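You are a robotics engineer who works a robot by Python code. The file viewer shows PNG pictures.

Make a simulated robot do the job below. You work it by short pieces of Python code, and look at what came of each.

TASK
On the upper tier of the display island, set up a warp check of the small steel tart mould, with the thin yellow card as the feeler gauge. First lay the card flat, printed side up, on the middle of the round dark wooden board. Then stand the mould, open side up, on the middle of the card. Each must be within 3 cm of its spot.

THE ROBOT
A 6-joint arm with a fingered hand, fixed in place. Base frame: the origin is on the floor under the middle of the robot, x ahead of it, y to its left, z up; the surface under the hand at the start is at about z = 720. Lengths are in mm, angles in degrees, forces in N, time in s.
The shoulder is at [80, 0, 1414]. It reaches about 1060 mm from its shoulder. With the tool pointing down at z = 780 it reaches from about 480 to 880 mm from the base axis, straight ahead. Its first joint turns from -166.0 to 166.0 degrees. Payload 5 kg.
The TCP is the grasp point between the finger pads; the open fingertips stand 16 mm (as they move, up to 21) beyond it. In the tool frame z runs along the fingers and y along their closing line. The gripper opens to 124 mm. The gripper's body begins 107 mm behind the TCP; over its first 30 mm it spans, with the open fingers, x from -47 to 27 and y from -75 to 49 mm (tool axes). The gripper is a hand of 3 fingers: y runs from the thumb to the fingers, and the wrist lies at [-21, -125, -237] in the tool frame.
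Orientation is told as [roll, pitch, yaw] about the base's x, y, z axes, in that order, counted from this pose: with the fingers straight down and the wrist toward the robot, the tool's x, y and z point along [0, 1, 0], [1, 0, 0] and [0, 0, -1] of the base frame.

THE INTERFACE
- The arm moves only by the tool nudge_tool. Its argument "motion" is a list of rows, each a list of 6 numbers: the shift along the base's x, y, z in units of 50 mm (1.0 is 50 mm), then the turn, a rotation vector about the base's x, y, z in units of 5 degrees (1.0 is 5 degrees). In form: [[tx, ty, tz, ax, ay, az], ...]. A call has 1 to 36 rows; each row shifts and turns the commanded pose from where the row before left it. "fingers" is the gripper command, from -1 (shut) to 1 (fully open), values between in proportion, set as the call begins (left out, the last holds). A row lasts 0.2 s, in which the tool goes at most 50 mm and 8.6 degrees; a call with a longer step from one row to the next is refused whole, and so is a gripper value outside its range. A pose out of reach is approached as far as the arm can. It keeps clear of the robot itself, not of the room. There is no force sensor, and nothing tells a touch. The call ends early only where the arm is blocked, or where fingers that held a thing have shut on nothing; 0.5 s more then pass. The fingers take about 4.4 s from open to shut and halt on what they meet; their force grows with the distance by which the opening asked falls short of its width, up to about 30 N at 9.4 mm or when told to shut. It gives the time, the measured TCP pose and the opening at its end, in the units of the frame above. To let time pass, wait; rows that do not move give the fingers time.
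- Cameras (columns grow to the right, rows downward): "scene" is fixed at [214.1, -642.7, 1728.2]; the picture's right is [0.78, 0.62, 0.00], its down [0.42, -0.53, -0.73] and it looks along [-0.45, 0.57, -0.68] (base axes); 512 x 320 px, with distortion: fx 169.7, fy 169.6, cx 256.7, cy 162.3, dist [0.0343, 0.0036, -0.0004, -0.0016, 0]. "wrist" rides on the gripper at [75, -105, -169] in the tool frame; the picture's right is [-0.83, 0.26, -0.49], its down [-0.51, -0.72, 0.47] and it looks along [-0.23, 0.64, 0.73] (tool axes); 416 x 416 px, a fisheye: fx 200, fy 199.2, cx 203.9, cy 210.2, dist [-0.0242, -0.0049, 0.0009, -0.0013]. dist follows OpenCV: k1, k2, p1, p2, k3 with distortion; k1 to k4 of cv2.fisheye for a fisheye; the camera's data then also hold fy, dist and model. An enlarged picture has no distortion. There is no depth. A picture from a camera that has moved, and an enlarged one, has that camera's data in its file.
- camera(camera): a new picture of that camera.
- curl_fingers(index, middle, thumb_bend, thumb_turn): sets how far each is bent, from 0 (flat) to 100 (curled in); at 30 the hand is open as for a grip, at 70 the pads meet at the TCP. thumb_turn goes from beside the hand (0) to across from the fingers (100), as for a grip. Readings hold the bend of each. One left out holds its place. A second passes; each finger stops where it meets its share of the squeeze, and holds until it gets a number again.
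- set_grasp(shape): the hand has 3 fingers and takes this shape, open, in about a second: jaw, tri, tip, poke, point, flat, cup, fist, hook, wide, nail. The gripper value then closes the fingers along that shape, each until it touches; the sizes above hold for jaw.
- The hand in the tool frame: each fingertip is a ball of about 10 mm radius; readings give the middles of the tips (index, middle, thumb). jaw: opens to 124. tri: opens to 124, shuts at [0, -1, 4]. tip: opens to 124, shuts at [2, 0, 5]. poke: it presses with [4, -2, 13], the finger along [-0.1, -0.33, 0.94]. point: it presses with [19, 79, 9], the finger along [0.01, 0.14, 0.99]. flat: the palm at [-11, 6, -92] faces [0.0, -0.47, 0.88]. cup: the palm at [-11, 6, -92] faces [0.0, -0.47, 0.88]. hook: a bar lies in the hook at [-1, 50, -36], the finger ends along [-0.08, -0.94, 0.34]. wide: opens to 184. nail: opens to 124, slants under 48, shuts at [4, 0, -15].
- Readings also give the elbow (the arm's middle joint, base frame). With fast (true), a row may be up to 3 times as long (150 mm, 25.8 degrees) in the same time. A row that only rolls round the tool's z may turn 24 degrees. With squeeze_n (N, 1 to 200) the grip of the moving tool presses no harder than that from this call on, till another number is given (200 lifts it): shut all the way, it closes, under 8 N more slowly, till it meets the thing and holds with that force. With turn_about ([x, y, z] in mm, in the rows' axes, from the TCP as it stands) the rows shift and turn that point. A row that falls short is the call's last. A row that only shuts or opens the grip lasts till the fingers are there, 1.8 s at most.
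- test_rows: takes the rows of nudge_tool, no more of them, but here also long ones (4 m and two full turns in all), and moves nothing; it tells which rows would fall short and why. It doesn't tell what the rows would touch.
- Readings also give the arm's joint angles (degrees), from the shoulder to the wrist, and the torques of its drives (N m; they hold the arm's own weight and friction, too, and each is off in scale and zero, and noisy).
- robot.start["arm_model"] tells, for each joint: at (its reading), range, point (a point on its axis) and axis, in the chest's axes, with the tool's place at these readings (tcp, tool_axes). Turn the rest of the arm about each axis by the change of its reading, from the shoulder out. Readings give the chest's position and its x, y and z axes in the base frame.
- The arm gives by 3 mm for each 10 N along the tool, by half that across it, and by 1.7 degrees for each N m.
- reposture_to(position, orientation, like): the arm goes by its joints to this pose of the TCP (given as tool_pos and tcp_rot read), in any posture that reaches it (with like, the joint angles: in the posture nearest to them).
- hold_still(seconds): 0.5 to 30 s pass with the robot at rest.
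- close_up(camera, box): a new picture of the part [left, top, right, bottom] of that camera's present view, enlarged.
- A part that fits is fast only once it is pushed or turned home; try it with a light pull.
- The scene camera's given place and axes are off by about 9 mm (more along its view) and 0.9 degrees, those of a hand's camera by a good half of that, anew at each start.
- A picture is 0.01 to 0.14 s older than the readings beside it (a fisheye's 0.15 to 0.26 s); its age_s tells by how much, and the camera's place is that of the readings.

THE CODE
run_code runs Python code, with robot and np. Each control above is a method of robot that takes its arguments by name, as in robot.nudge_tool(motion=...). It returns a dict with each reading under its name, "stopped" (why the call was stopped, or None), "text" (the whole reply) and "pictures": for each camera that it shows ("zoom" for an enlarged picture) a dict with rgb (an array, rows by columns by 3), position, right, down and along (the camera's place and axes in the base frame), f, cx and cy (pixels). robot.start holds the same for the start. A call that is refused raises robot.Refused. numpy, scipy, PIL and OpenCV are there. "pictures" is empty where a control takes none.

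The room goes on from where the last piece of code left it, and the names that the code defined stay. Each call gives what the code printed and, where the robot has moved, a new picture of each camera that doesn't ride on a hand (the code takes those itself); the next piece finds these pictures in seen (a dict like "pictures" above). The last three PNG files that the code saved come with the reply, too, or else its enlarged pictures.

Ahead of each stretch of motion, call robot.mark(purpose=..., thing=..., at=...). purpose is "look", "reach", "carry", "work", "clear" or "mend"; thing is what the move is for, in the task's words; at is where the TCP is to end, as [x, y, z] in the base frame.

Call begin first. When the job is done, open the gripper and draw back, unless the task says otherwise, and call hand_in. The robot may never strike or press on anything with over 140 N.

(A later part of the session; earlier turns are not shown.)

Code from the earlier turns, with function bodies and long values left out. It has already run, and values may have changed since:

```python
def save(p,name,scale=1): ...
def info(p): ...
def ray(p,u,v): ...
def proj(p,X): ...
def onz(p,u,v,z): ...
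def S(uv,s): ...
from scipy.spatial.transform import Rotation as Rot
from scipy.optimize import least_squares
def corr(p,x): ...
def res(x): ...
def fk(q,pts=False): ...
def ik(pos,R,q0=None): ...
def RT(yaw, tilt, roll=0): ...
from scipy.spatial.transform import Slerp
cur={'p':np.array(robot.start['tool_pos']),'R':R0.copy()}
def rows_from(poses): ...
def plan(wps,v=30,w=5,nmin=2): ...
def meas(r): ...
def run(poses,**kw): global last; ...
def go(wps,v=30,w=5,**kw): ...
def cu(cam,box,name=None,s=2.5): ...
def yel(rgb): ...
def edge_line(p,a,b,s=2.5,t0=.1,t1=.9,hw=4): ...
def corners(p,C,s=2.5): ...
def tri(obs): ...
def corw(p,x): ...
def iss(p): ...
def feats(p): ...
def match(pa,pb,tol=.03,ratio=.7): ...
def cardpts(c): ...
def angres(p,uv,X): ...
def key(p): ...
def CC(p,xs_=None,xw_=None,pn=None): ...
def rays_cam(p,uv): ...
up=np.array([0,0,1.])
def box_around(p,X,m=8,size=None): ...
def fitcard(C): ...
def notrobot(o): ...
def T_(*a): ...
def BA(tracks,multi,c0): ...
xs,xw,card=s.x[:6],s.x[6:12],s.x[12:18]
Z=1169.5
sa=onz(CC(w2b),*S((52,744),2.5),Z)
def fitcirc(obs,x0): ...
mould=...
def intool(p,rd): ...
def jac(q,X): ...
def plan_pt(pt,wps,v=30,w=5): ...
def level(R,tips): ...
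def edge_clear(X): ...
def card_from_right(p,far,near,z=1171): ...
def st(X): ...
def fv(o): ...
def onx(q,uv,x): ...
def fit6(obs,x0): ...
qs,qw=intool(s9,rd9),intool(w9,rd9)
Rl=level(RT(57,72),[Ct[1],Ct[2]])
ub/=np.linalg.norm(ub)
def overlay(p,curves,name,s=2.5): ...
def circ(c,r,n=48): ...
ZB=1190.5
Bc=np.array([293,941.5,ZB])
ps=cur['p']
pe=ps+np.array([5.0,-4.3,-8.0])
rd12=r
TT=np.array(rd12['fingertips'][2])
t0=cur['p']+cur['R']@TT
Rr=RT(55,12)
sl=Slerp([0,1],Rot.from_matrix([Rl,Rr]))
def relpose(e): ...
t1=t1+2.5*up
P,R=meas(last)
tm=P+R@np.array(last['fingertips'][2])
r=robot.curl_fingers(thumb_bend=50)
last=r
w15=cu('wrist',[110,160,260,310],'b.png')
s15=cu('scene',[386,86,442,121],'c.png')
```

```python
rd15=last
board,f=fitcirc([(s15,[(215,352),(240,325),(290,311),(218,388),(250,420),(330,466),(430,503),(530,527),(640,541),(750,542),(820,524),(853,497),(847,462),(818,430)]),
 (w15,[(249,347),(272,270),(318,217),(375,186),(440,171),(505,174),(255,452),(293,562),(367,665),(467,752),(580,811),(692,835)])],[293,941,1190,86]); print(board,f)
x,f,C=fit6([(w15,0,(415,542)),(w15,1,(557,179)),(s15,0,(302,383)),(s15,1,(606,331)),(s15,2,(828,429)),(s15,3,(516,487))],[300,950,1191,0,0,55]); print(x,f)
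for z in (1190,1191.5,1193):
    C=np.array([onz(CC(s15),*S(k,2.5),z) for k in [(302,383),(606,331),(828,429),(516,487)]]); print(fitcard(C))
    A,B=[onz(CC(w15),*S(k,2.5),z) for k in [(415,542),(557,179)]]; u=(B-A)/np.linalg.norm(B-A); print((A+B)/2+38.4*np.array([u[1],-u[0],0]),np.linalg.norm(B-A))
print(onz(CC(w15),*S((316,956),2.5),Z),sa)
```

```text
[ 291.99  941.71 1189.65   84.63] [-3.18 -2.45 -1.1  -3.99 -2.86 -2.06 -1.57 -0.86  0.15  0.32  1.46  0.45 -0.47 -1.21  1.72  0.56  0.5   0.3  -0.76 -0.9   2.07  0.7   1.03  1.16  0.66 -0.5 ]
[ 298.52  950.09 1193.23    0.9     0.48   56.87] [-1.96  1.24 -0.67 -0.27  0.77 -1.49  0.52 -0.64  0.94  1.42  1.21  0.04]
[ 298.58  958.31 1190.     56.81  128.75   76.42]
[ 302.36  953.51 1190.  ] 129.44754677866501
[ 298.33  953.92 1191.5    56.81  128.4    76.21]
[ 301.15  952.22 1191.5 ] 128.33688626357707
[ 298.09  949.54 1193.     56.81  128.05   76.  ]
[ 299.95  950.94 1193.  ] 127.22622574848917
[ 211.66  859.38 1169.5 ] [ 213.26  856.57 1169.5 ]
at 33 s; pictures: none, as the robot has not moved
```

```python
Cc=np.array([300,952,1191.5])
GT=np.array([[7.3,67,4.9],[-15.4,68,6.2],[-1.3,-25,3.2]])
GC=np.array([-2.8,21.5,4.3])
def RM(yaw,tilt,roll): return RT(yaw,tilt,roll)
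leaves=np.array([[511.7,888.1,1180.5],[507.2,892.7,1193.9],[520.4,884,1193.7],[480.5,929.9,1178],[508.8,919.7,1178]])
for roll in(18,):
  for tilt in (3,4):
    Rm=RM(65,tilt,roll); h=(GT-GC)@Rm.T; print(roll,tilt,'heights',h[:,2]+18.7)
    pm=np.r_[mould[:2],Z+18.7]-Rm@GC
    print('pick wrist',np.linalg.norm(pm+Rm@[-21,-125,-237]-[80,0,1414]),ik(pm,Rm,last['joint angles']))
    print('leaf clearance',[np.linalg.norm(leaves-(pm+Rm@np.array(t)),axis=1).min().round(1) for t in([7.5,71.5,3.8],[-15.4,72.3,5.2],[-15.4,79.5,-15],[-15.4,79,13])])
    for extra in (0,2,3):
        Rq=Rot.from_rotvec(np.radians(extra)*np.array([np.sin(np.radians(77)),-np.cos(np.radians(77)),0])).as_matrix()@RM(47,tilt,roll)
        pq=np.array([298,947,1191.5+18.7])-Rq@GC
        print(extra,'place wrist',np.linalg.norm(pq+Rq@[-21,-125,-237]-[80,0,1414]).round(1),robot.test_rows(motion=rows_from([(pq+25*up,Rq),(pq,Rq)]))['text'].split('\n')[0])
```

```text
18 3 heights [23.63 15.44 17.77]
pick wrist 776.4723227787371 (array([-59.27,  75.27,   0.  ,  29.84,  19.76, -66.3 ,  -1.66]), np.float64(6.995330321693539e-13))
leaf clearance [np.float64(36.0), np.float64(17.6), np.float64(14.0), np.float64(21.9)]
0 place wrist 789.1 every row is in reach
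2 place wrist 781.6 every row is in reach
3 place wrist 777.9 every row is in reach
18 4 heights [24.42 16.26 16.96]
pick wrist 772.7879583895738 (array([-59.25,  73.59,   0.  ,  32.98,  19.79, -66.73,  -1.49]), np.float64(4.140395119452028e-13))
leaf clearance [np.float64(36.2), np.float64(17.2), np.float64(14.9), np.float64(21.2)]
0 place wrist 785.8 every row is in reach
2 place wrist 778.4 every row is in reach
3 place wrist 774.8 every row is in reach
at 33 s; pictures: scene
```

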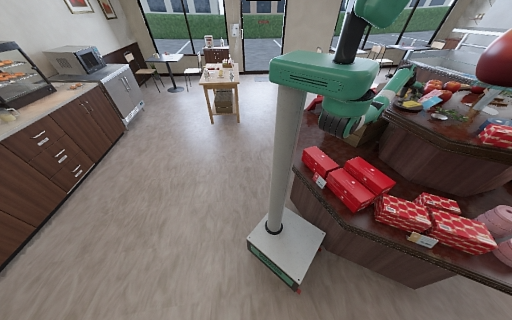

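```python
Rm=RM(65,3.5,18); OFF=np.array([1.6,0,1.2])
pm=np.r_[mould[:2]-[.5,1.5],Z+18.7]-Rm@GC+OFF
ps=cur['p']; sl=Slerp([0,1],Rot.from_matrix([cur['R'],Rm]))
poses=plan([(ps+np.array([25,-22,18]),sl(.2).as_matrix()),(pm+np.array([-30,8,46]),sl(.88).as_matrix()),(pm+28*up,Rm)],v=27); poses+= [poses[-1]]
print(robot.test_rows(motion=rows_from(poses))['text'])
robot.mark(purpose='reach',thing='small steel tart mould',at=[float(x) for x in pm])
r=run(poses); rd16=last
w16f=robot.camera(camera='wrist')['pictures']['wrist']
w16=cu('wrist',[150,190,260,300],'a.png')
s16=cu('scene',[412,94,468,129],'b.png')
overlay(w16,[(circ(mould,38),'lime')],'a.png'); overlay(s16,[(circ(mould,38),'lime')],'b.png')
```

```text
every row is in reach
fingertips at the last pose, as now bent (base frame): [[471.0, 897.0, 1223.0], [491.0, 890.0, 1215.0], [439.0, 807.0, 1216.0]]
stopped None t 35.7 pos [ 449.2  830.2 1219.9] err [-0.8  0.9 -1.1] rot [18.0, -3.6, 64.7] roterr [ 0.09 -0.04 -0.3 ] open 98.0 
 q [-59.2, 75.7, 0.0, 33.2, 19.3, -69.4, -0.3] tq [-1.11, 36.56, -0.51, 9.69, 0.75, 1.44, 0.0] 
 tips [[7.5, 71.5, 3.8], [-15.4, 72.3, 5.2], [-4.1, -41.0, 4.6]] bend [30.0, 30.0, 47.0, 100.0]
at 36 s; pictures: scene, a.png, b.png
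```

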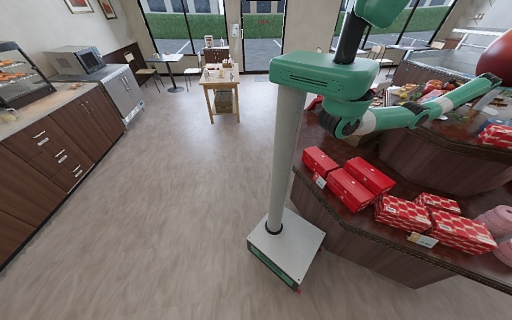

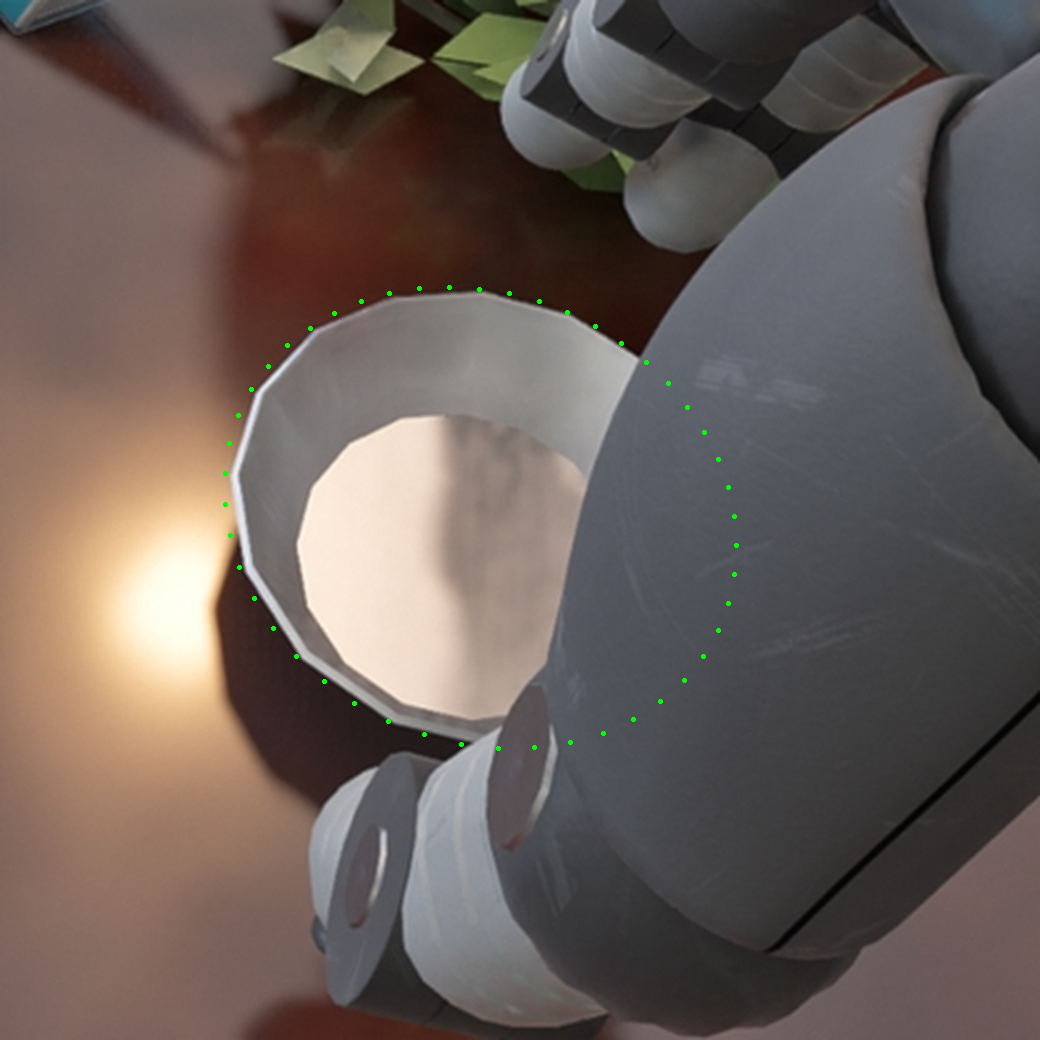

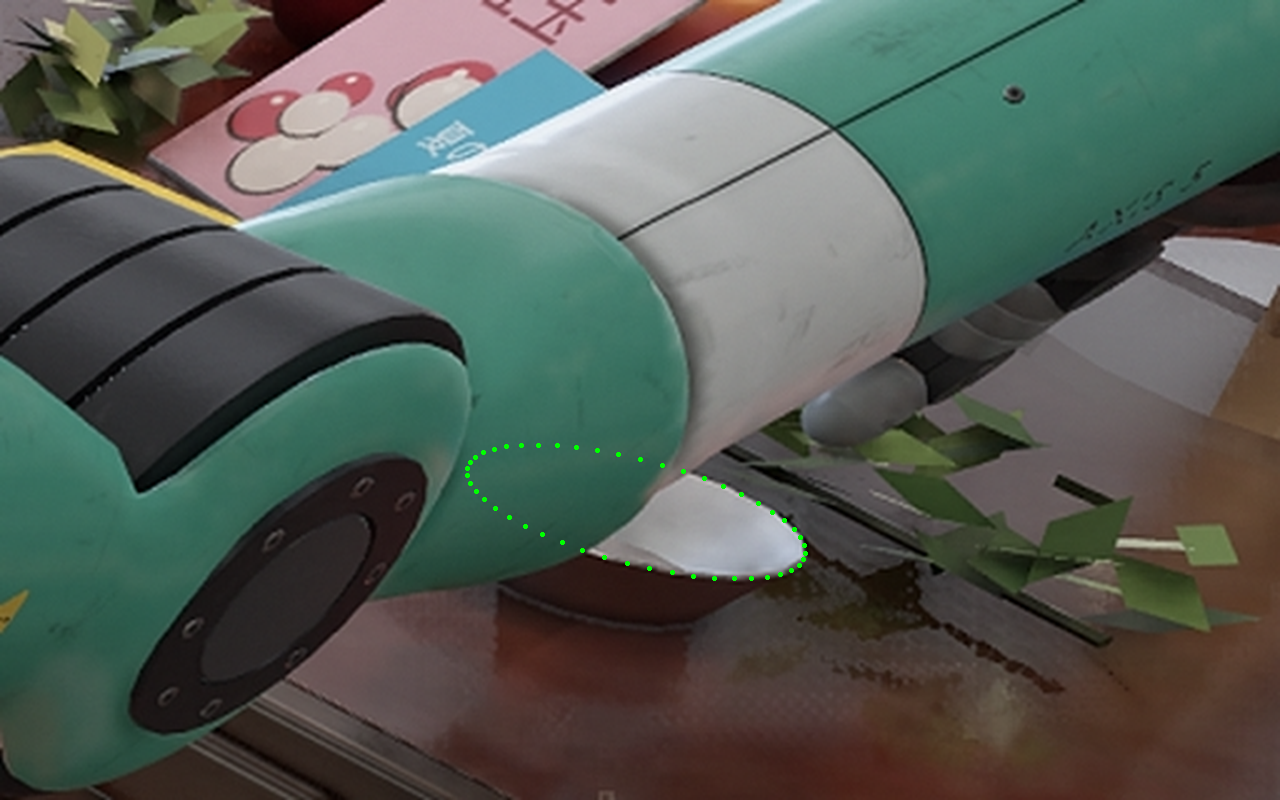

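```python
P,R=meas(last); mc=np.array([459.6,849.6,Z])
um=R@[0,1,0]; um[2]=0; um/=np.linalg.norm(um); vm=np.array([-um[1],um[0],0])
def rel(X): d=np.array(X)-mc; return np.array([d@um,d@vm,d[...,2],np.hypot(d[...,0],d[...,1])]).T
tp=np.array([P+R@t for t in last['fingertips']]); print(rel(tp))
a_=rel(tp); dv=-(a_[:2,1].mean()+1.0)*vm+(51.5-a_[:2,0].mean())*um+(14.6-a_[2,2])*up; print(dv,rel(tp+dv))
ps=cur['p']; pe=ps+dv
r=run([(ps+dv*[min(1,2*t),min(1,2*t),t],Rm) for t in (.12,.36,.62,.83,.96,1,1)]); rd17=last
P,R=meas(last); print(rel([P+R@t for t in last['fingertips']]))
w17=cu('wrist',[140,180,270,310],'a.png')
s17=cu('scene',[424,104,464,129],'b.png')
```

```text
[[ 49.46   9.42  53.6   50.35]
 [ 50.78 -11.93  45.25  52.16]
 [-62.55  -1.37  42.19  62.56]]
[  0.36   1.36 -27.59] [[ 50.84   9.67  26.    51.75]
 [ 52.16 -11.67  17.66  53.45]
 [-61.17  -1.11  14.6   61.18]]
stopped None t 37.3 pos [ 447.3  831.5 1193.9] err [-3.1  0.8  0.5] rot [18.0, -3.6, 64.7] roterr [ 0.09 -0.04 -0.3 ] open 98.0 
 q [-59.3, 74.3, 0.0, 32.0, 19.5, -66.8, -1.2] tq [-0.62, 36.33, -0.48, 9.82, 0.82, 1.61, -0.06] 
 tips [[7.5, 71.5, 3.8], [-15.4, 72.3, 5.2], [-4.1, -41.0, 4.6]] bend [30.0, 30.0, 47.0, 100.0]
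[[ 49.82  11.69  27.6   51.17]
 [ 51.15  -9.65  19.25  52.05]
 [-62.19   0.91  16.19  62.19]]
at 37 s; pictures: scene, a.png, b.png
```

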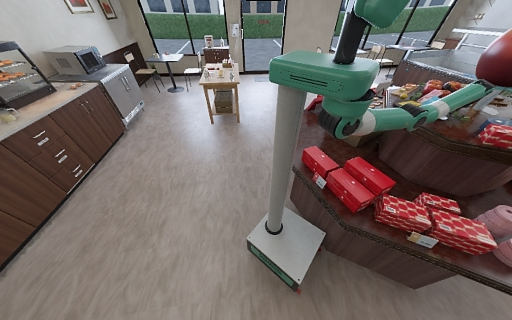

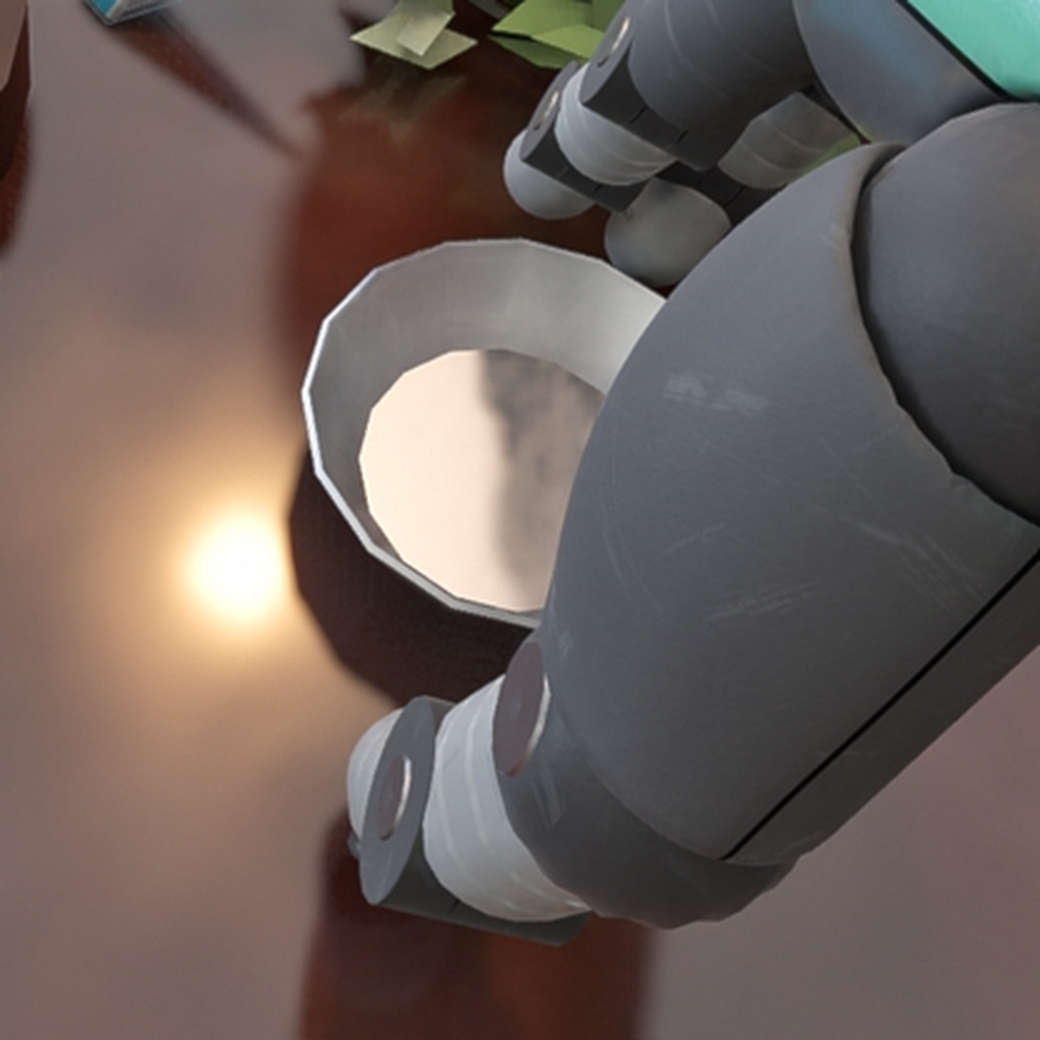

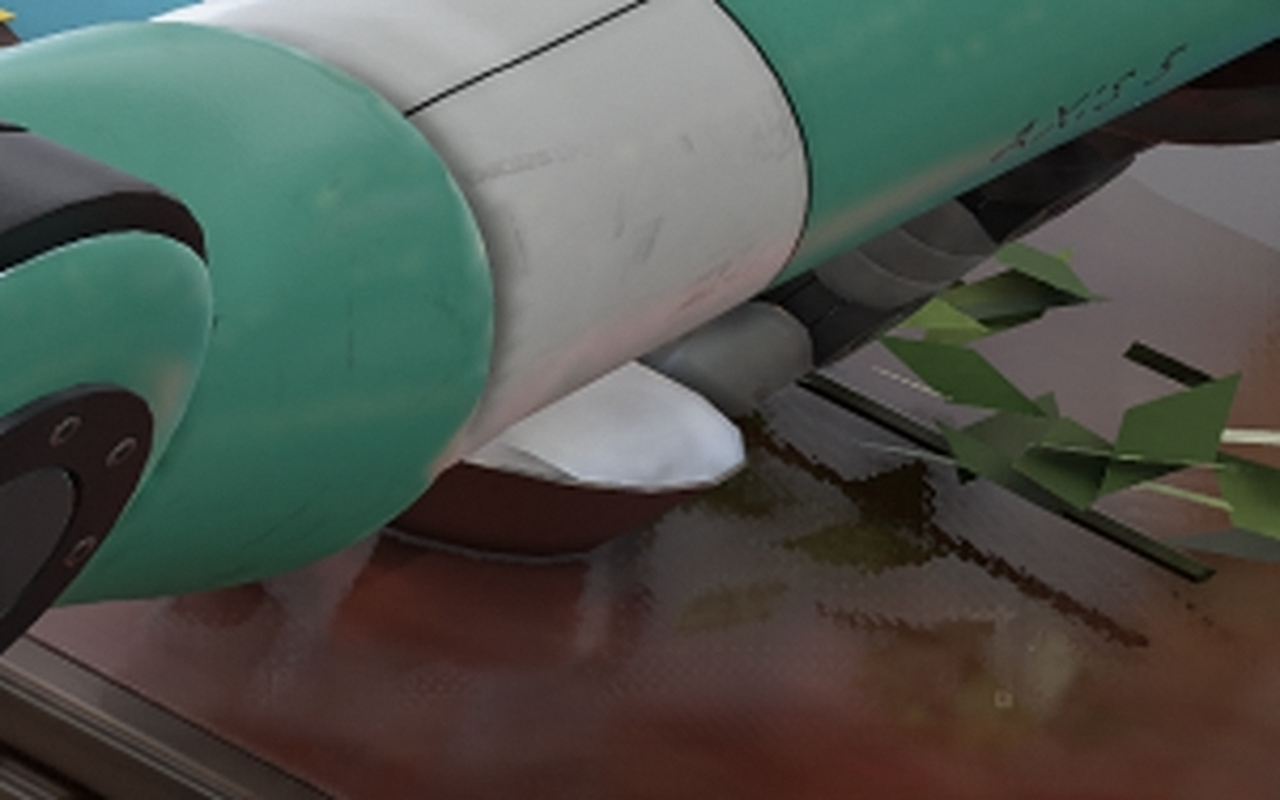

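```python
Rm=RM(65,3.0,18)
pe=cur['p']-2.5*up-1.2*vm
r=run([(pe,Rm),(pe,Rm)],squeeze_n=8)
P,R=meas(last); print(rel([P+R@t for t in last['fingertips']]))
r=robot.curl_fingers(index=42,middle=42,thumb_bend=70); last=r; print(r['text'])
P,R=meas(last); print(rel([P+R@t for t in last['fingertips']]))
w18=cu('wrist',[140,180,270,310],'a.png')
s18=cu('scene',[424,104,464,129],'b.png')
```

```text
stopped None t 38.2 pos [ 450.   830.7 1190.6] err [-1.5  0.5 -0.3] rot [18.2, -2.9, 64.8] roterr [-0.01  0.22 -0.19] open 99.7 
 q [-59.2, 74.7, 0.0, 30.8, 19.8, -66.6, -1.3] tq [-0.58, 36.54, -0.21, 9.53, 0.89, 1.52, -0.02] 
 tips [[7.5, 71.5, 3.8], [-15.4, 72.3, 5.2], [-3.6, -43.1, 3.7]] bend [30.0, 30.0, 47.0, 100.0]
[[ 50.27   9.04  23.45  51.07]
 [ 51.53 -12.28  15.02  52.98]
 [-64.    -1.74  14.29  64.02]]
t: 39.5
tool_pos: [449.9, 830.8, 1190.6]
tcp_rot: [18.2, -2.9, 64.8]
opening: 75.5
shape: fingers
bend: [31.0, 41.0, 49.0, 100.0]
fingertips: [[9.4, 69.8, 4.6], [-16.2, 54.7, 5.2], [-1.2, -20.0, 3.2]]
joint angles: [-59.2, 74.7, 0.0, 30.8, 19.8, -66.5, -1.3]
joint torques: [-0.81, 37.12, -0.47, 9.52, 0.9, 1.57, -0.03]
elbow: [289.3, 354.2, 1343.3]
chest position: [-0.7, 0.0, 1413.7]
chest axes: [[1.0, 0.0, 0.0], [0.0, 1.0, -0.0001], [0.0, 0.0001, 1.0]]
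[[ 48.62  11.22  23.2   49.9 ]
 [ 34.02 -12.93  13.88  36.39]
 [-40.94   0.56  16.68  40.95]]
at 39 s; pictures: scene, a.png, b.png
```

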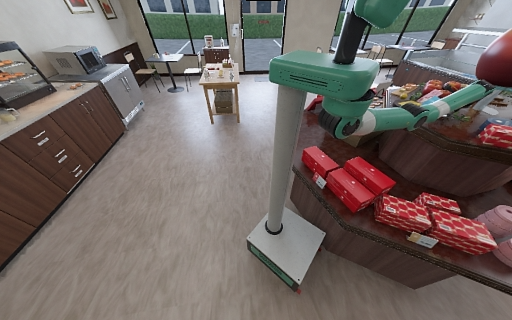

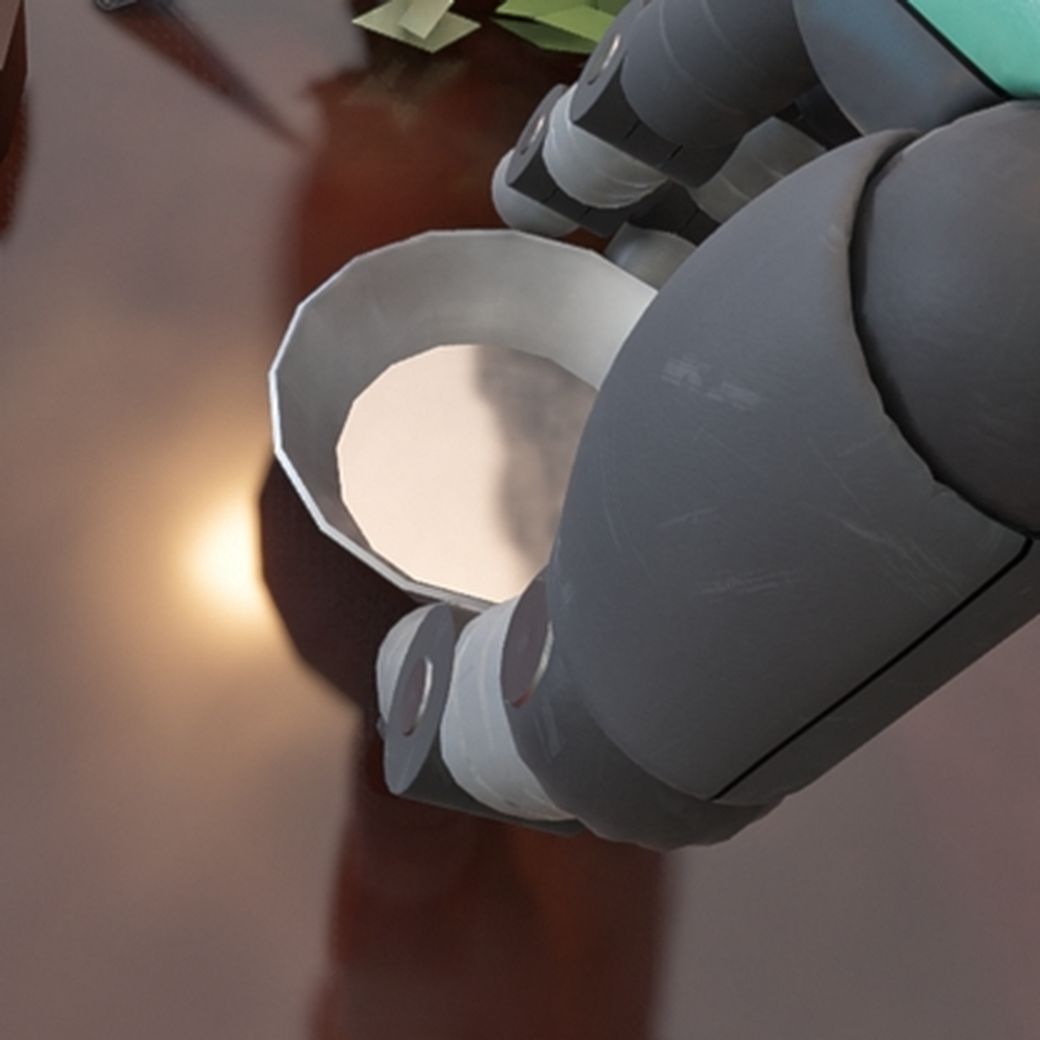

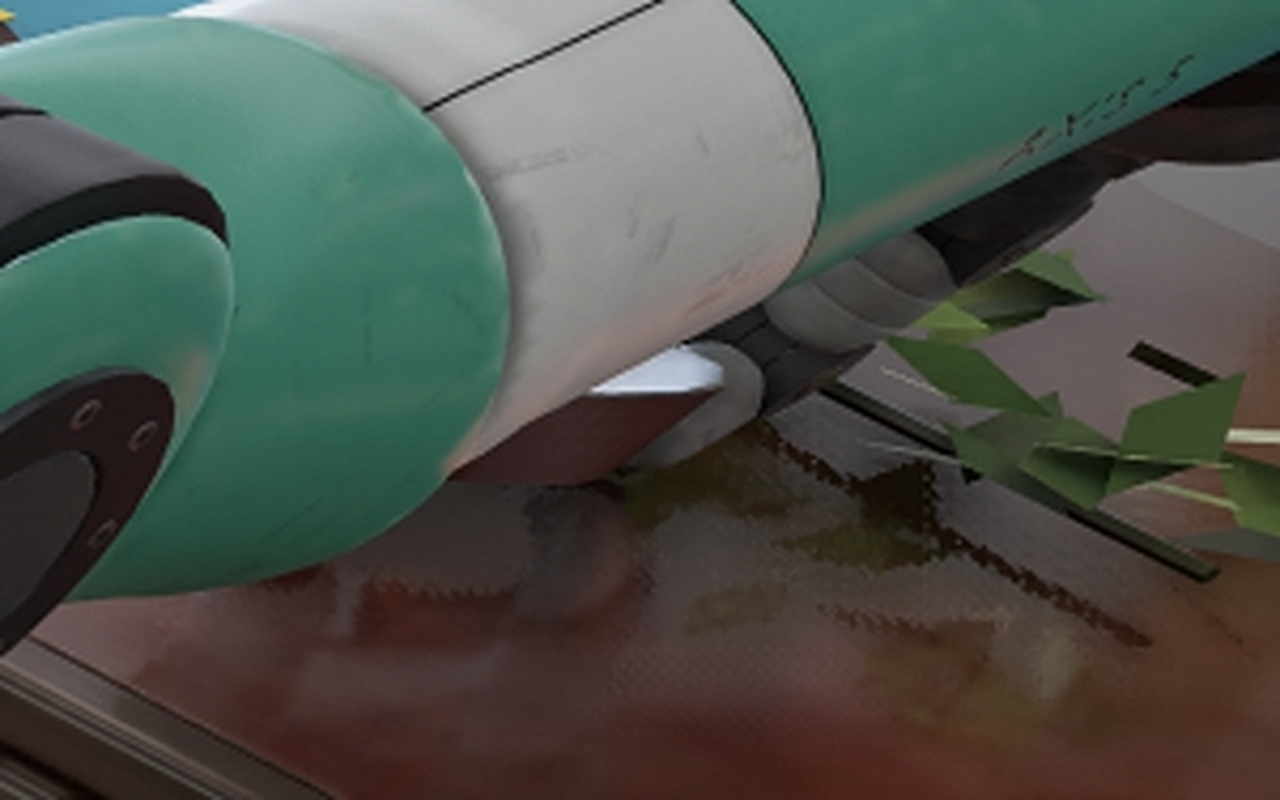

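```python
r=robot.hold_still(seconds=0.5); last=r; print(r['text']); rd19=r
P,R=meas(last); print(rel([P+R@t for t in last['fingertips']]))
w19=cu('wrist',[130,170,280,320],'a.png')
s19=cu('scene',[424,104,464,129],'b.png')
```

```text
t: 40.0
tool_pos: [449.9, 830.8, 1190.7]
tcp_rot: [18.2, -3.1, 64.8]
opening: 65.4
shape: fingers
bend: [30.0, 43.0, 69.0, 100.0]
fingertips: [[8.6, 71.6, 4.3], [-14.8, 50.7, 5.9], [2.5, -7.7, 0.7]]
joint angles: [-59.2, 74.7, 0.0, 30.8, 19.8, -66.5, -1.3]
joint torques: [-0.67, 36.93, -0.18, 9.36, 0.89, 1.52, -0.03]
elbow: [289.3, 354.2, 1343.3]
chest position: [-0.7, 0.0, 1413.7]
chest axes: [[1.0, 0.0, 0.0], [0.0, 1.0, -0.0001], [0.0, 0.0001, 1.0]]
[[ 50.41  10.37  23.68  51.47]
 [ 30.06 -11.39  13.73  32.14]
 [-28.84   3.32  20.9   29.03]]
at 40 s; pictures: scene, a.png, b.png
```

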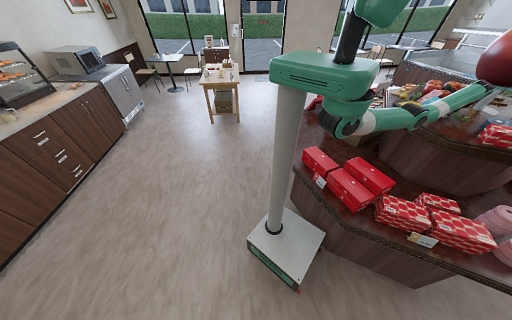

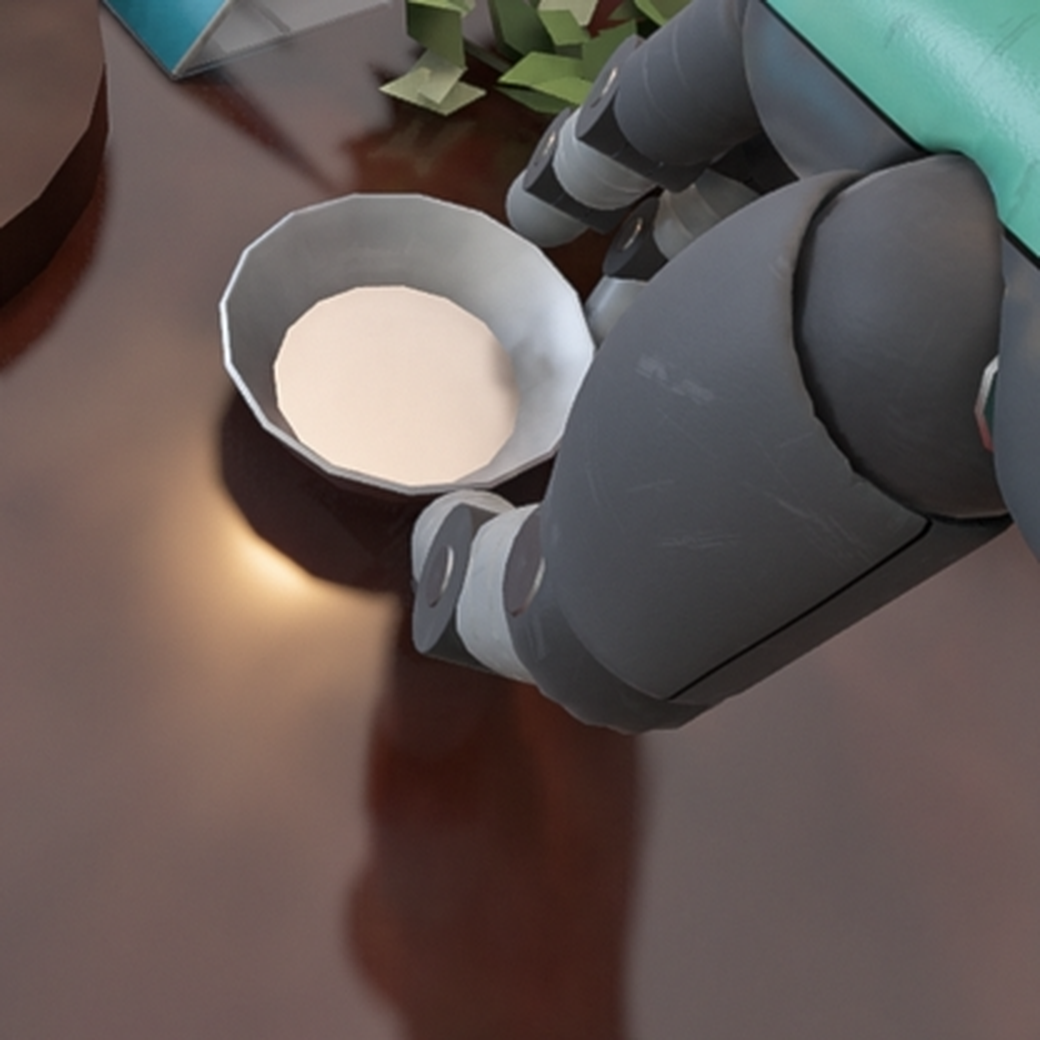

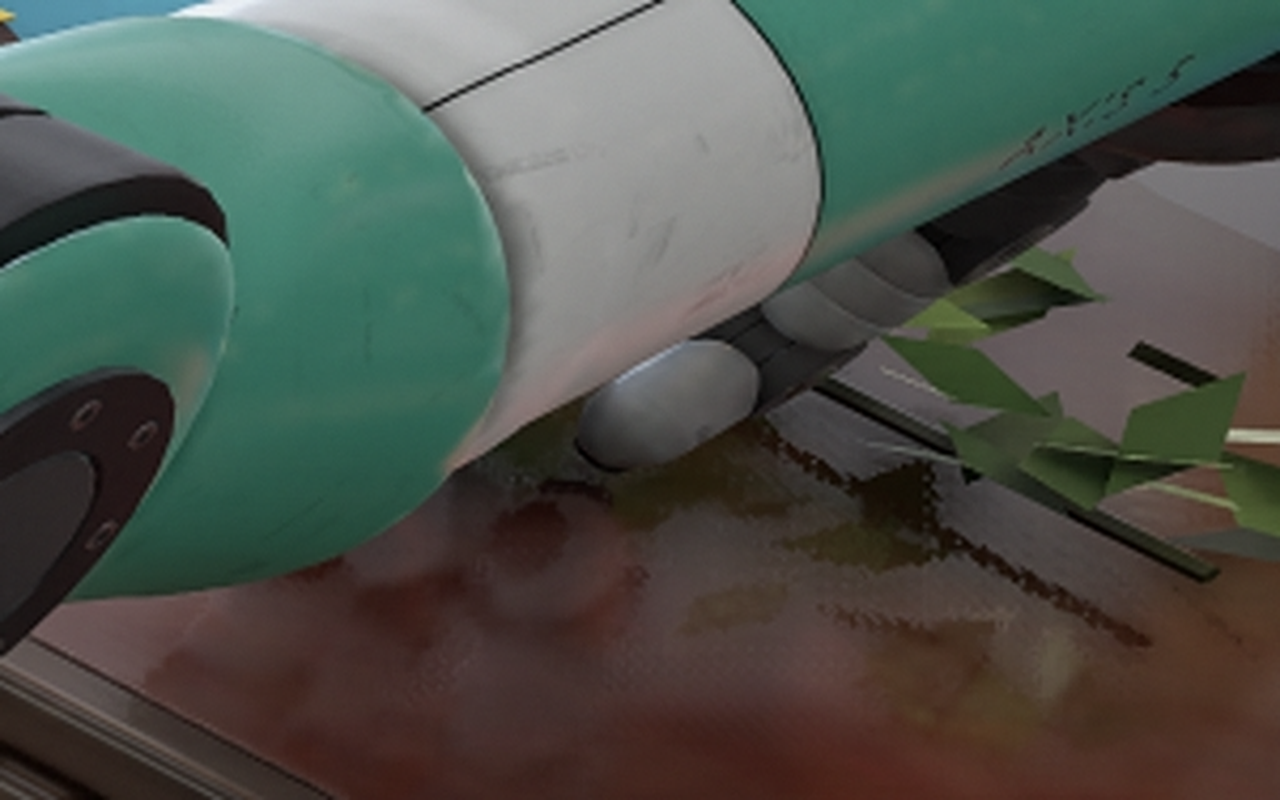

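```python
def fitmould(p,rim,bot,x0,fixr=None):
    q=CC(p)
    def f(x):
        Rr=Rot.from_rotvec(np.radians([x[3],x[4],0])).as_matrix(); r=[]
        for L,rad,h in((rim,38.,0),(bot,x[5] if fixr is None else fixr,-18.7)):
            a=np.linspace(0,2*np.pi,180); U=np.array([proj(q,x[:3]+Rr@[rad*np.cos(t),rad*np.sin(t),h]) for t in a])
            for u in L:
                u=np.array(S(u,2.5)); k=np.argmin(np.linalg.norm((U[:-1]+U[1:])/2-u,axis=1)); t=U[k+1]-U[k]; t/=np.linalg.norm(t); e=u-U[k]; r.append(t[0]*e[1]-t[1]*e[0])
        return np.array(r)
    s=least_squares(f,x0); return s.x,s.fun.std()
x,e=fitmould(w17,[(302,391),(325,319),(374,268),(443,241),(521,238),(602,259),(314,472),(364,551),(451,610)],[(359,460),(371,408),(403,371),(449,351),(503,349),(557,365),(369,515),(464,601),(525,612)],[459.6,849.6,1189,0,0,27]); print('before',x,e,rel(x[:3]))
x,e=fitmould(w18,[(268,376),(298,305),(354,256),(429,230),(511,229),(593,251),(274,456),(319,532),(403,593)],[(336,452),(353,402),(390,365),(439,346),(497,344),(551,360),(342,506),(420,583),(495,603)],[459.6,849.6,1189,0,0,27]); print('during',x,e,rel(x[:3]))
x,e=fitmould(w19,[(219,305),(243,250),(291,211),(354,193),(423,194),(487,213),(542,247),(579,292),(225,368),(261,428),(328,476),(412,495),(495,487),(552,455)],[(273,374),(287,332),(319,302),(363,287),(409,286),(452,300),(487,327),(278,405),(316,455),(412,486),(488,465),(516,420)],[435,870,1189,0,0,27]); print('after',x,e,rel(x[:3]))
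P,R=meas(last); tp=np.array([P+R@t for t in last['fingertips']]); print(np.linalg.norm((tp-x[:3])[:,:2],axis=1))
r=robot.hold_still(seconds=0.5); last=r; print(r['text']); rd20=r
w20=cu('wrist',[130,170,280,320],'a.png')
```

```text
before [ 460.38  851.27 1185.4     1.73   -0.01   26.12] 0.27028845060448264 [ 1.85  0.01 15.9   1.85]
during [ 455.43  850.52 1187.04   -1.48   -4.13   26.  ] 0.26757792090093435 [-0.95  4.17 17.54  4.27]
after [ 439.29  868.5  1188.39    0.06   -0.13   26.02] 0.5000007308057316 [ 8.41 26.44 18.89 27.75]
[44.97 43.59 43.85]
t: 40.7
tool_pos: [449.9, 830.8, 1190.6]
tcp_rot: [18.2, -3.0, 64.8]
opening: 62.4
shape: fingers
bend: [31.0, 42.0, 69.0, 100.0]
fingertips: [[9.3, 70.1, 4.4], [-15.1, 53.1, 4.9], [1.4, -6.9, 1.0]]
joint angles: [-59.2, 74.7, 0.0, 30.8, 19.8, -66.5, -1.3]
joint torques: [-0.56, 37.25, -0.46, 9.34, 0.87, 1.5, -0.06]
elbow: [289.3, 354.2, 1343.3]
chest position: [-0.7, 0.0, 1413.7]
chest axes: [[1.0, 0.0, 0.0], [0.0, 1.0, -0.0001], [0.0, 0.0001, 1.0]]
at 41 s; pictures: scene, a.png
```

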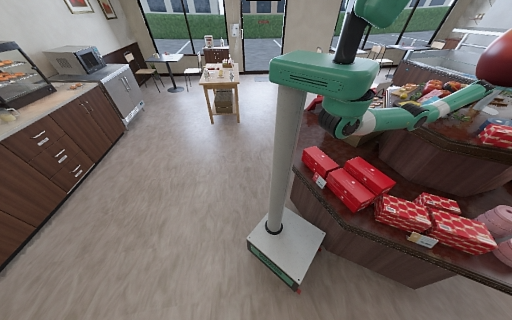

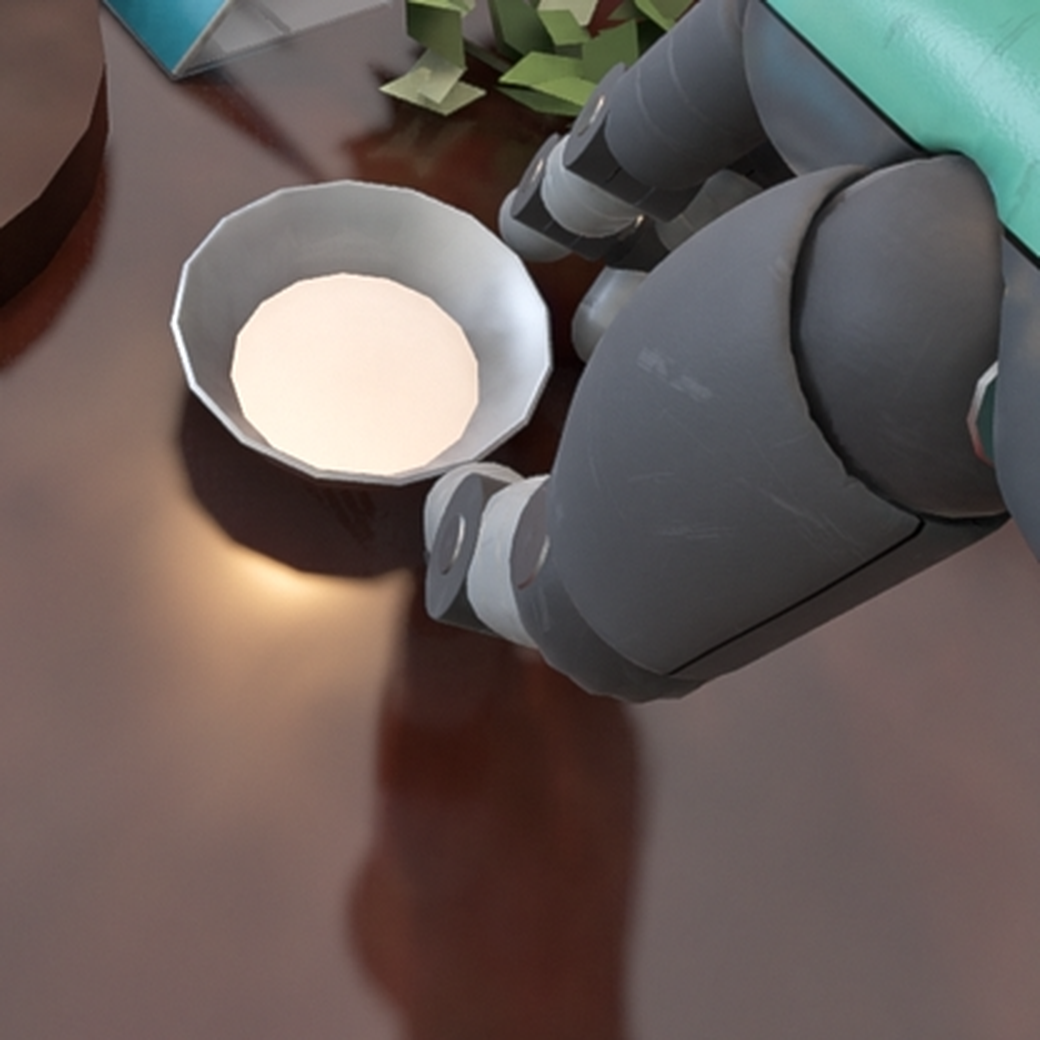

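```python
def toolcam(p):
    q=dict(corw(p,xw)); 
    for k in('right','down','along','position'): q[k]=qw[k]
    return q
for n,p,pip,dip,tip,ip,mp in [('17',w17,(617,38),(545,114),(549,173),(393,797),(521,710)),('18',w18,(602,58),(532,134),(537,190),(416,695),(527,640)),('19',w19,(608,82),(545,153),(544,208),(441,573),(525,568)),('20',w20,(594,115),(533,179),(537,224),(453,545),(531,540))]:
    q=toolcam(p); print(n,'PIP',onx(q,pip,20)[1:],'DIP',onx(q,dip,18.5)[1:],'tip',onx(q,tip,8.5)[1:],'IP',onx(q,ip,12)[1:],'MP',onx(q,mp,15)[1:])
def onzt(q,uv,z):
    d=ray(q,*S(uv,2.5)); return q['position']+d*(z-q['position'][2])/d[2]
for n,p,pip,dip,tip,ip in [('17',w17,(617,38),(545,114),(549,173),(393,797)),('18',w18,(602,58),(532,134),(537,190),(416,695)),('19',w19,(608,82),(545,153),(544,208),(441,573)),('20',w20,(594,115),(533,179),(537,224),(453,545))]:
    q=toolcam(p); print(n,'PIP',onzt(q,pip,-44),'DIP',onzt(q,dip,-15.5),'tip',onzt(q,tip,4.5),'IP',onzt(q,ip,-21))
w20b=cu('wrist',[180,170,270,260],'a.png')
x,e=fitmould(w20,[(170,322),(183,265),(222,218),(279,188),(346,180),(414,190),(474,217),(521,256),(547,305),(552,362),(528,415),(480,459),(403,484),(316,479),(239,444),(187,387)],[(231,372),(237,330),(264,296),(303,277),(350,274),(395,282),(433,303),(463,333),(479,370),(476,410),(452,446),(247,418),(350,473),(406,470)],[435,870,1189,0,0,27]); print('now',x,e,rel(x[:3]))
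```

```text
17 PIP [ 56.6  -41.18] DIP [ 61.15 -15.44] tip [67.19  2.06] IP [-54.85 -30.44] MP [-53.71 -61.83]
18 PIP [ 54.91 -37.72] DIP [ 58.43 -12.55] tip [65.02  5.22] IP [-42.49 -27.29] MP [-45.99 -58.92]
19 PIP [ 62.21 -41.79] DIP [ 65.02 -15.69] tip [70.3   3.09] IP [-28.62 -20.55] MP [-40.48 -56.19]
20 PIP [ 53.81 -40.49] DIP [ 58.25 -14.32] tip [65.82  3.87] IP [-24.2  -21.54] MP [-36.46 -55.56]
17 PIP [ 21.    53.16 -44.  ] DIP [ 18.52  61.09 -15.5 ] tip [ 7.69 69.57  4.5 ] IP [  8.38 -51.63 -21.  ]
18 PIP [ 22.17  47.53 -44.  ] DIP [ 19.38  55.45 -15.5 ] tip [ 8.73 64.34  4.5 ] IP [  9.64 -39.86 -21.  ]
19 PIP [ 20.79  59.41 -44.  ] DIP [ 18.44  65.23 -15.5 ] tip [ 8.03 71.7   4.5 ] IP [ 12.16 -28.84 -21.  ]
20 PIP [ 21.24  49.62 -44.  ] DIP [ 18.86  57.05 -15.5 ] tip [ 8.29 66.42  4.5 ] IP [ 11.81 -23.92 -21.  ]
now [ 430.46  872.15 1187.19    0.89   -0.8    26.2 ] 0.7341228098571886 [ 7.94 35.98 17.69 36.85]
at 41 s; pictures: a.png
```

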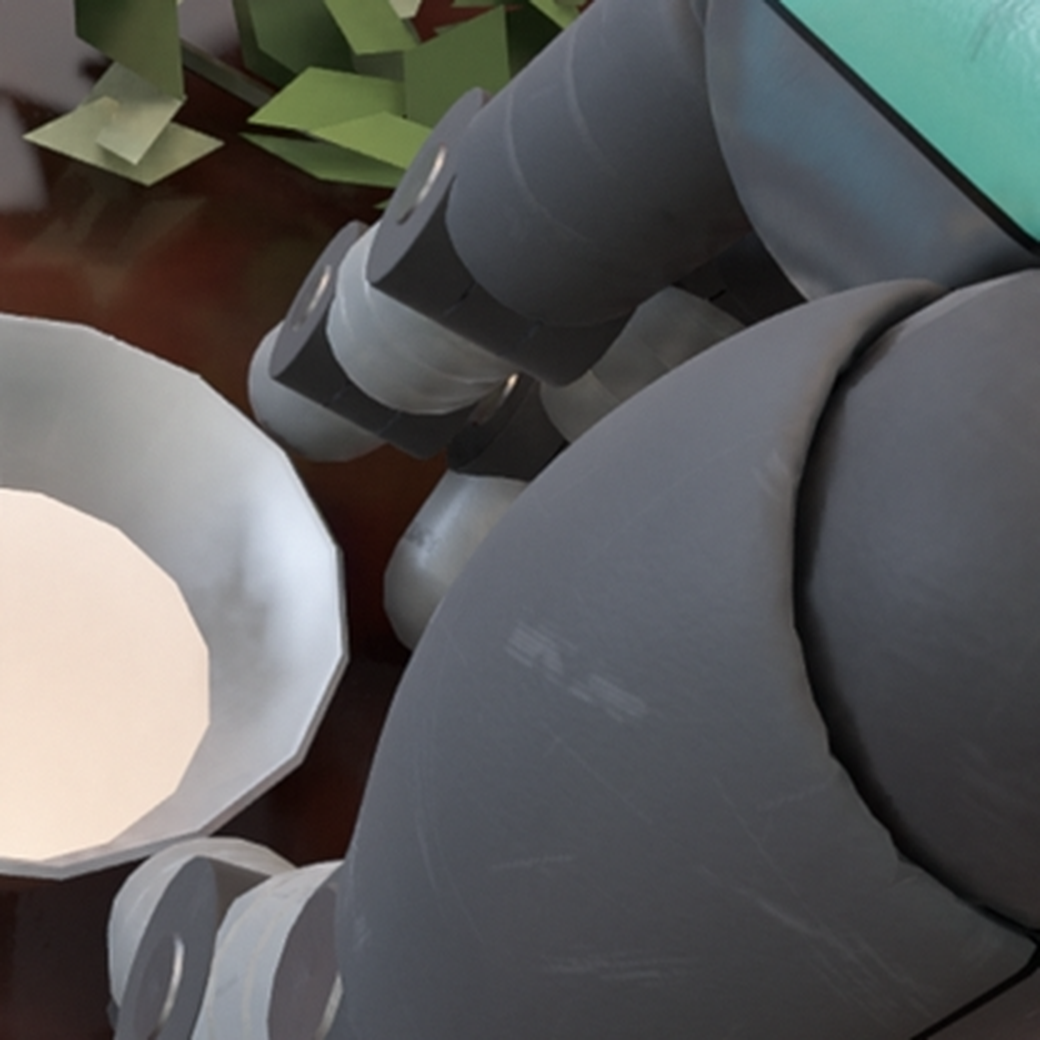

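```python
def rimfit(p,L,z=1189.0):
    Pp=np.array([onz(CC(p),*S(u,2.5),z) for u in L]); s=least_squares(lambda x:np.hypot(Pp[:,0]-x[0],Pp[:,1]-x[1])-x[2],[*Pp.mean(0)[:2],38]); return s.x,s.fun.std()
x,e=rimfit(w20,[(170,322),(183,265),(222,218),(279,188),(346,180),(414,190),(474,217),(521,256),(547,305),(552,362),(528,415),(480,459),(403,484),(316,479),(239,444),(187,387)]); print(x,e)
mc=np.r_[x[:2],Z]
Rm2=RM(58,2.4,10); um=Rm2@[0,1,0]; um[2]=0; um/=np.linalg.norm(um); vm=np.array([-um[1],um[0],0])
P,R=meas(last); off=cur['p']-P
tipsn=np.array([[8,71,4.2],[-15.4,71,5.3],[-1.3,-23,3.2],[-3,-37,4.3]])
pm2=mc+48.5*um+18.8*up-Rm2@tipsn[:2].mean(0)
print(rel([pm2+Rm2@t for t in tipsn]), 'leaf',rel(onz(CC(w20),*S((447,115),2.5),1176)))
robot.mark(purpose='mend',thing='small steel tart mould',at=[float(v) for v in pm2])
r=robot.curl_fingers(index=29,middle=31,thumb_bend=54); last=r; print(r['text'])
ps=cur['p']; sl=Slerp([0,1],Rot.from_matrix([cur['R'],Rm2])); poses=[]
for e_,f_ in [(0,0),(0,.2),(.02,.5),(.06,.8),(.14,1),(.27,1),(.43,1),(.6,1),(.77,1),(.9,.8),(.98,.4),(1,0),(1,0)]:
    poses.append((ps+(pm2+off-ps)*e_+f_*(4*um+2*up),sl(e_).as_matrix()))
for p,Rr_ in poses: print(rel([p-off+Rr_@t for t in tipsn])[:,[3,2]].ravel().round(1))
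print(robot.test_rows(motion=rows_from(poses))['text'])
```

```text
[430.15 870.61  37.87] 0.30482418605496336
[[ 48.39  11.43  21.37  49.72]
 [ 48.61 -11.43  16.23  49.93]
 [-45.5    2.09  16.81  45.55]
 [-59.43   0.61  14.84  59.43]] leaf [78.71 15.25  6.5  80.18]
t: 42.0
tool_pos: [449.9, 830.8, 1190.7]
tcp_rot: [18.2, -3.0, 64.8]
opening: 82.4
shape: fingers
bend: [28.0, 31.0, 49.0, 100.0]
fingertips: [[9.4, 74.5, 1.4], [-15.9, 70.4, 4.8], [0.9, -22.2, 2.7]]
joint angles: [-59.2, 74.7, 0.0, 30.8, 19.8, -66.5, -1.3]
joint torques: [-0.64, 36.88, -0.35, 9.62, 0.86, 1.51, -0.06]
elbow: [289.3, 354.2, 1343.3]
chest position: [-0.7, 0.0, 1413.7]
chest axes: [[1.0, 0.0, 0.0], [0.0, 1.0, -0.0001], [0.0, 0.0001, 1.0]]
[50.4 23.3 64.7 15.  61.4 16.5 73.9 14.2]
[51.1 23.7 65.3 15.4 60.8 16.9 73.3 14.6]
[52.  24.2 65.9 16.  59.4 17.5 71.8 15.2]
[52.8 24.7 66.  16.7 57.3 18.1 69.8 15.8]
[52.9 25.  65.2 17.1 54.5 18.5 67.1 16.3]
[52.1 24.7 63.  17.2 51.  18.6 64.  16.4]
[51.6 24.3 60.5 17.4 47.4 18.6 60.8 16.5]
[51.6 24.  58.1 17.6 44.3 18.7 58.1 16.6]
[52.1 23.7 56.  17.8 42.3 18.8 56.3 16.7]
[52.1 23.1 53.9 17.6 42.4 18.4 56.4 16.4]
[51.1 22.2 51.7 17.  43.9 17.6 57.8 15.6]
[49.7 21.4 49.9 16.2 45.5 16.8 59.4 14.8]
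[49.7 21.4 49.9 16.2 45.5 16.8 59.4 14.8]
every row is in reach
fingertips at the last pose, as now bent (base frame): [[448.0, 921.0, 1193.0], [466.0, 904.0, 1185.0], [404.0, 834.0, 1186.0]]
at 42 s; pictures: scene
```

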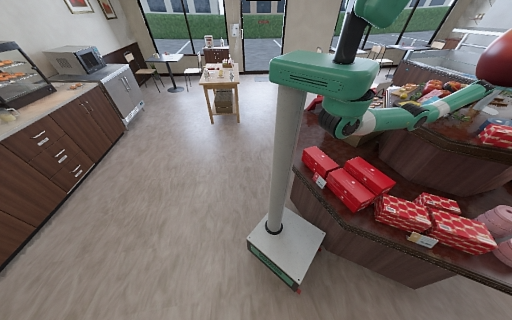

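```python
w21=cu('wrist',[130,170,280,320]); overlay(w21,[(circ(mc+19.5*up,38),'lime')],'a.png')
```

```text
at 42 s; pictures: a.png
```

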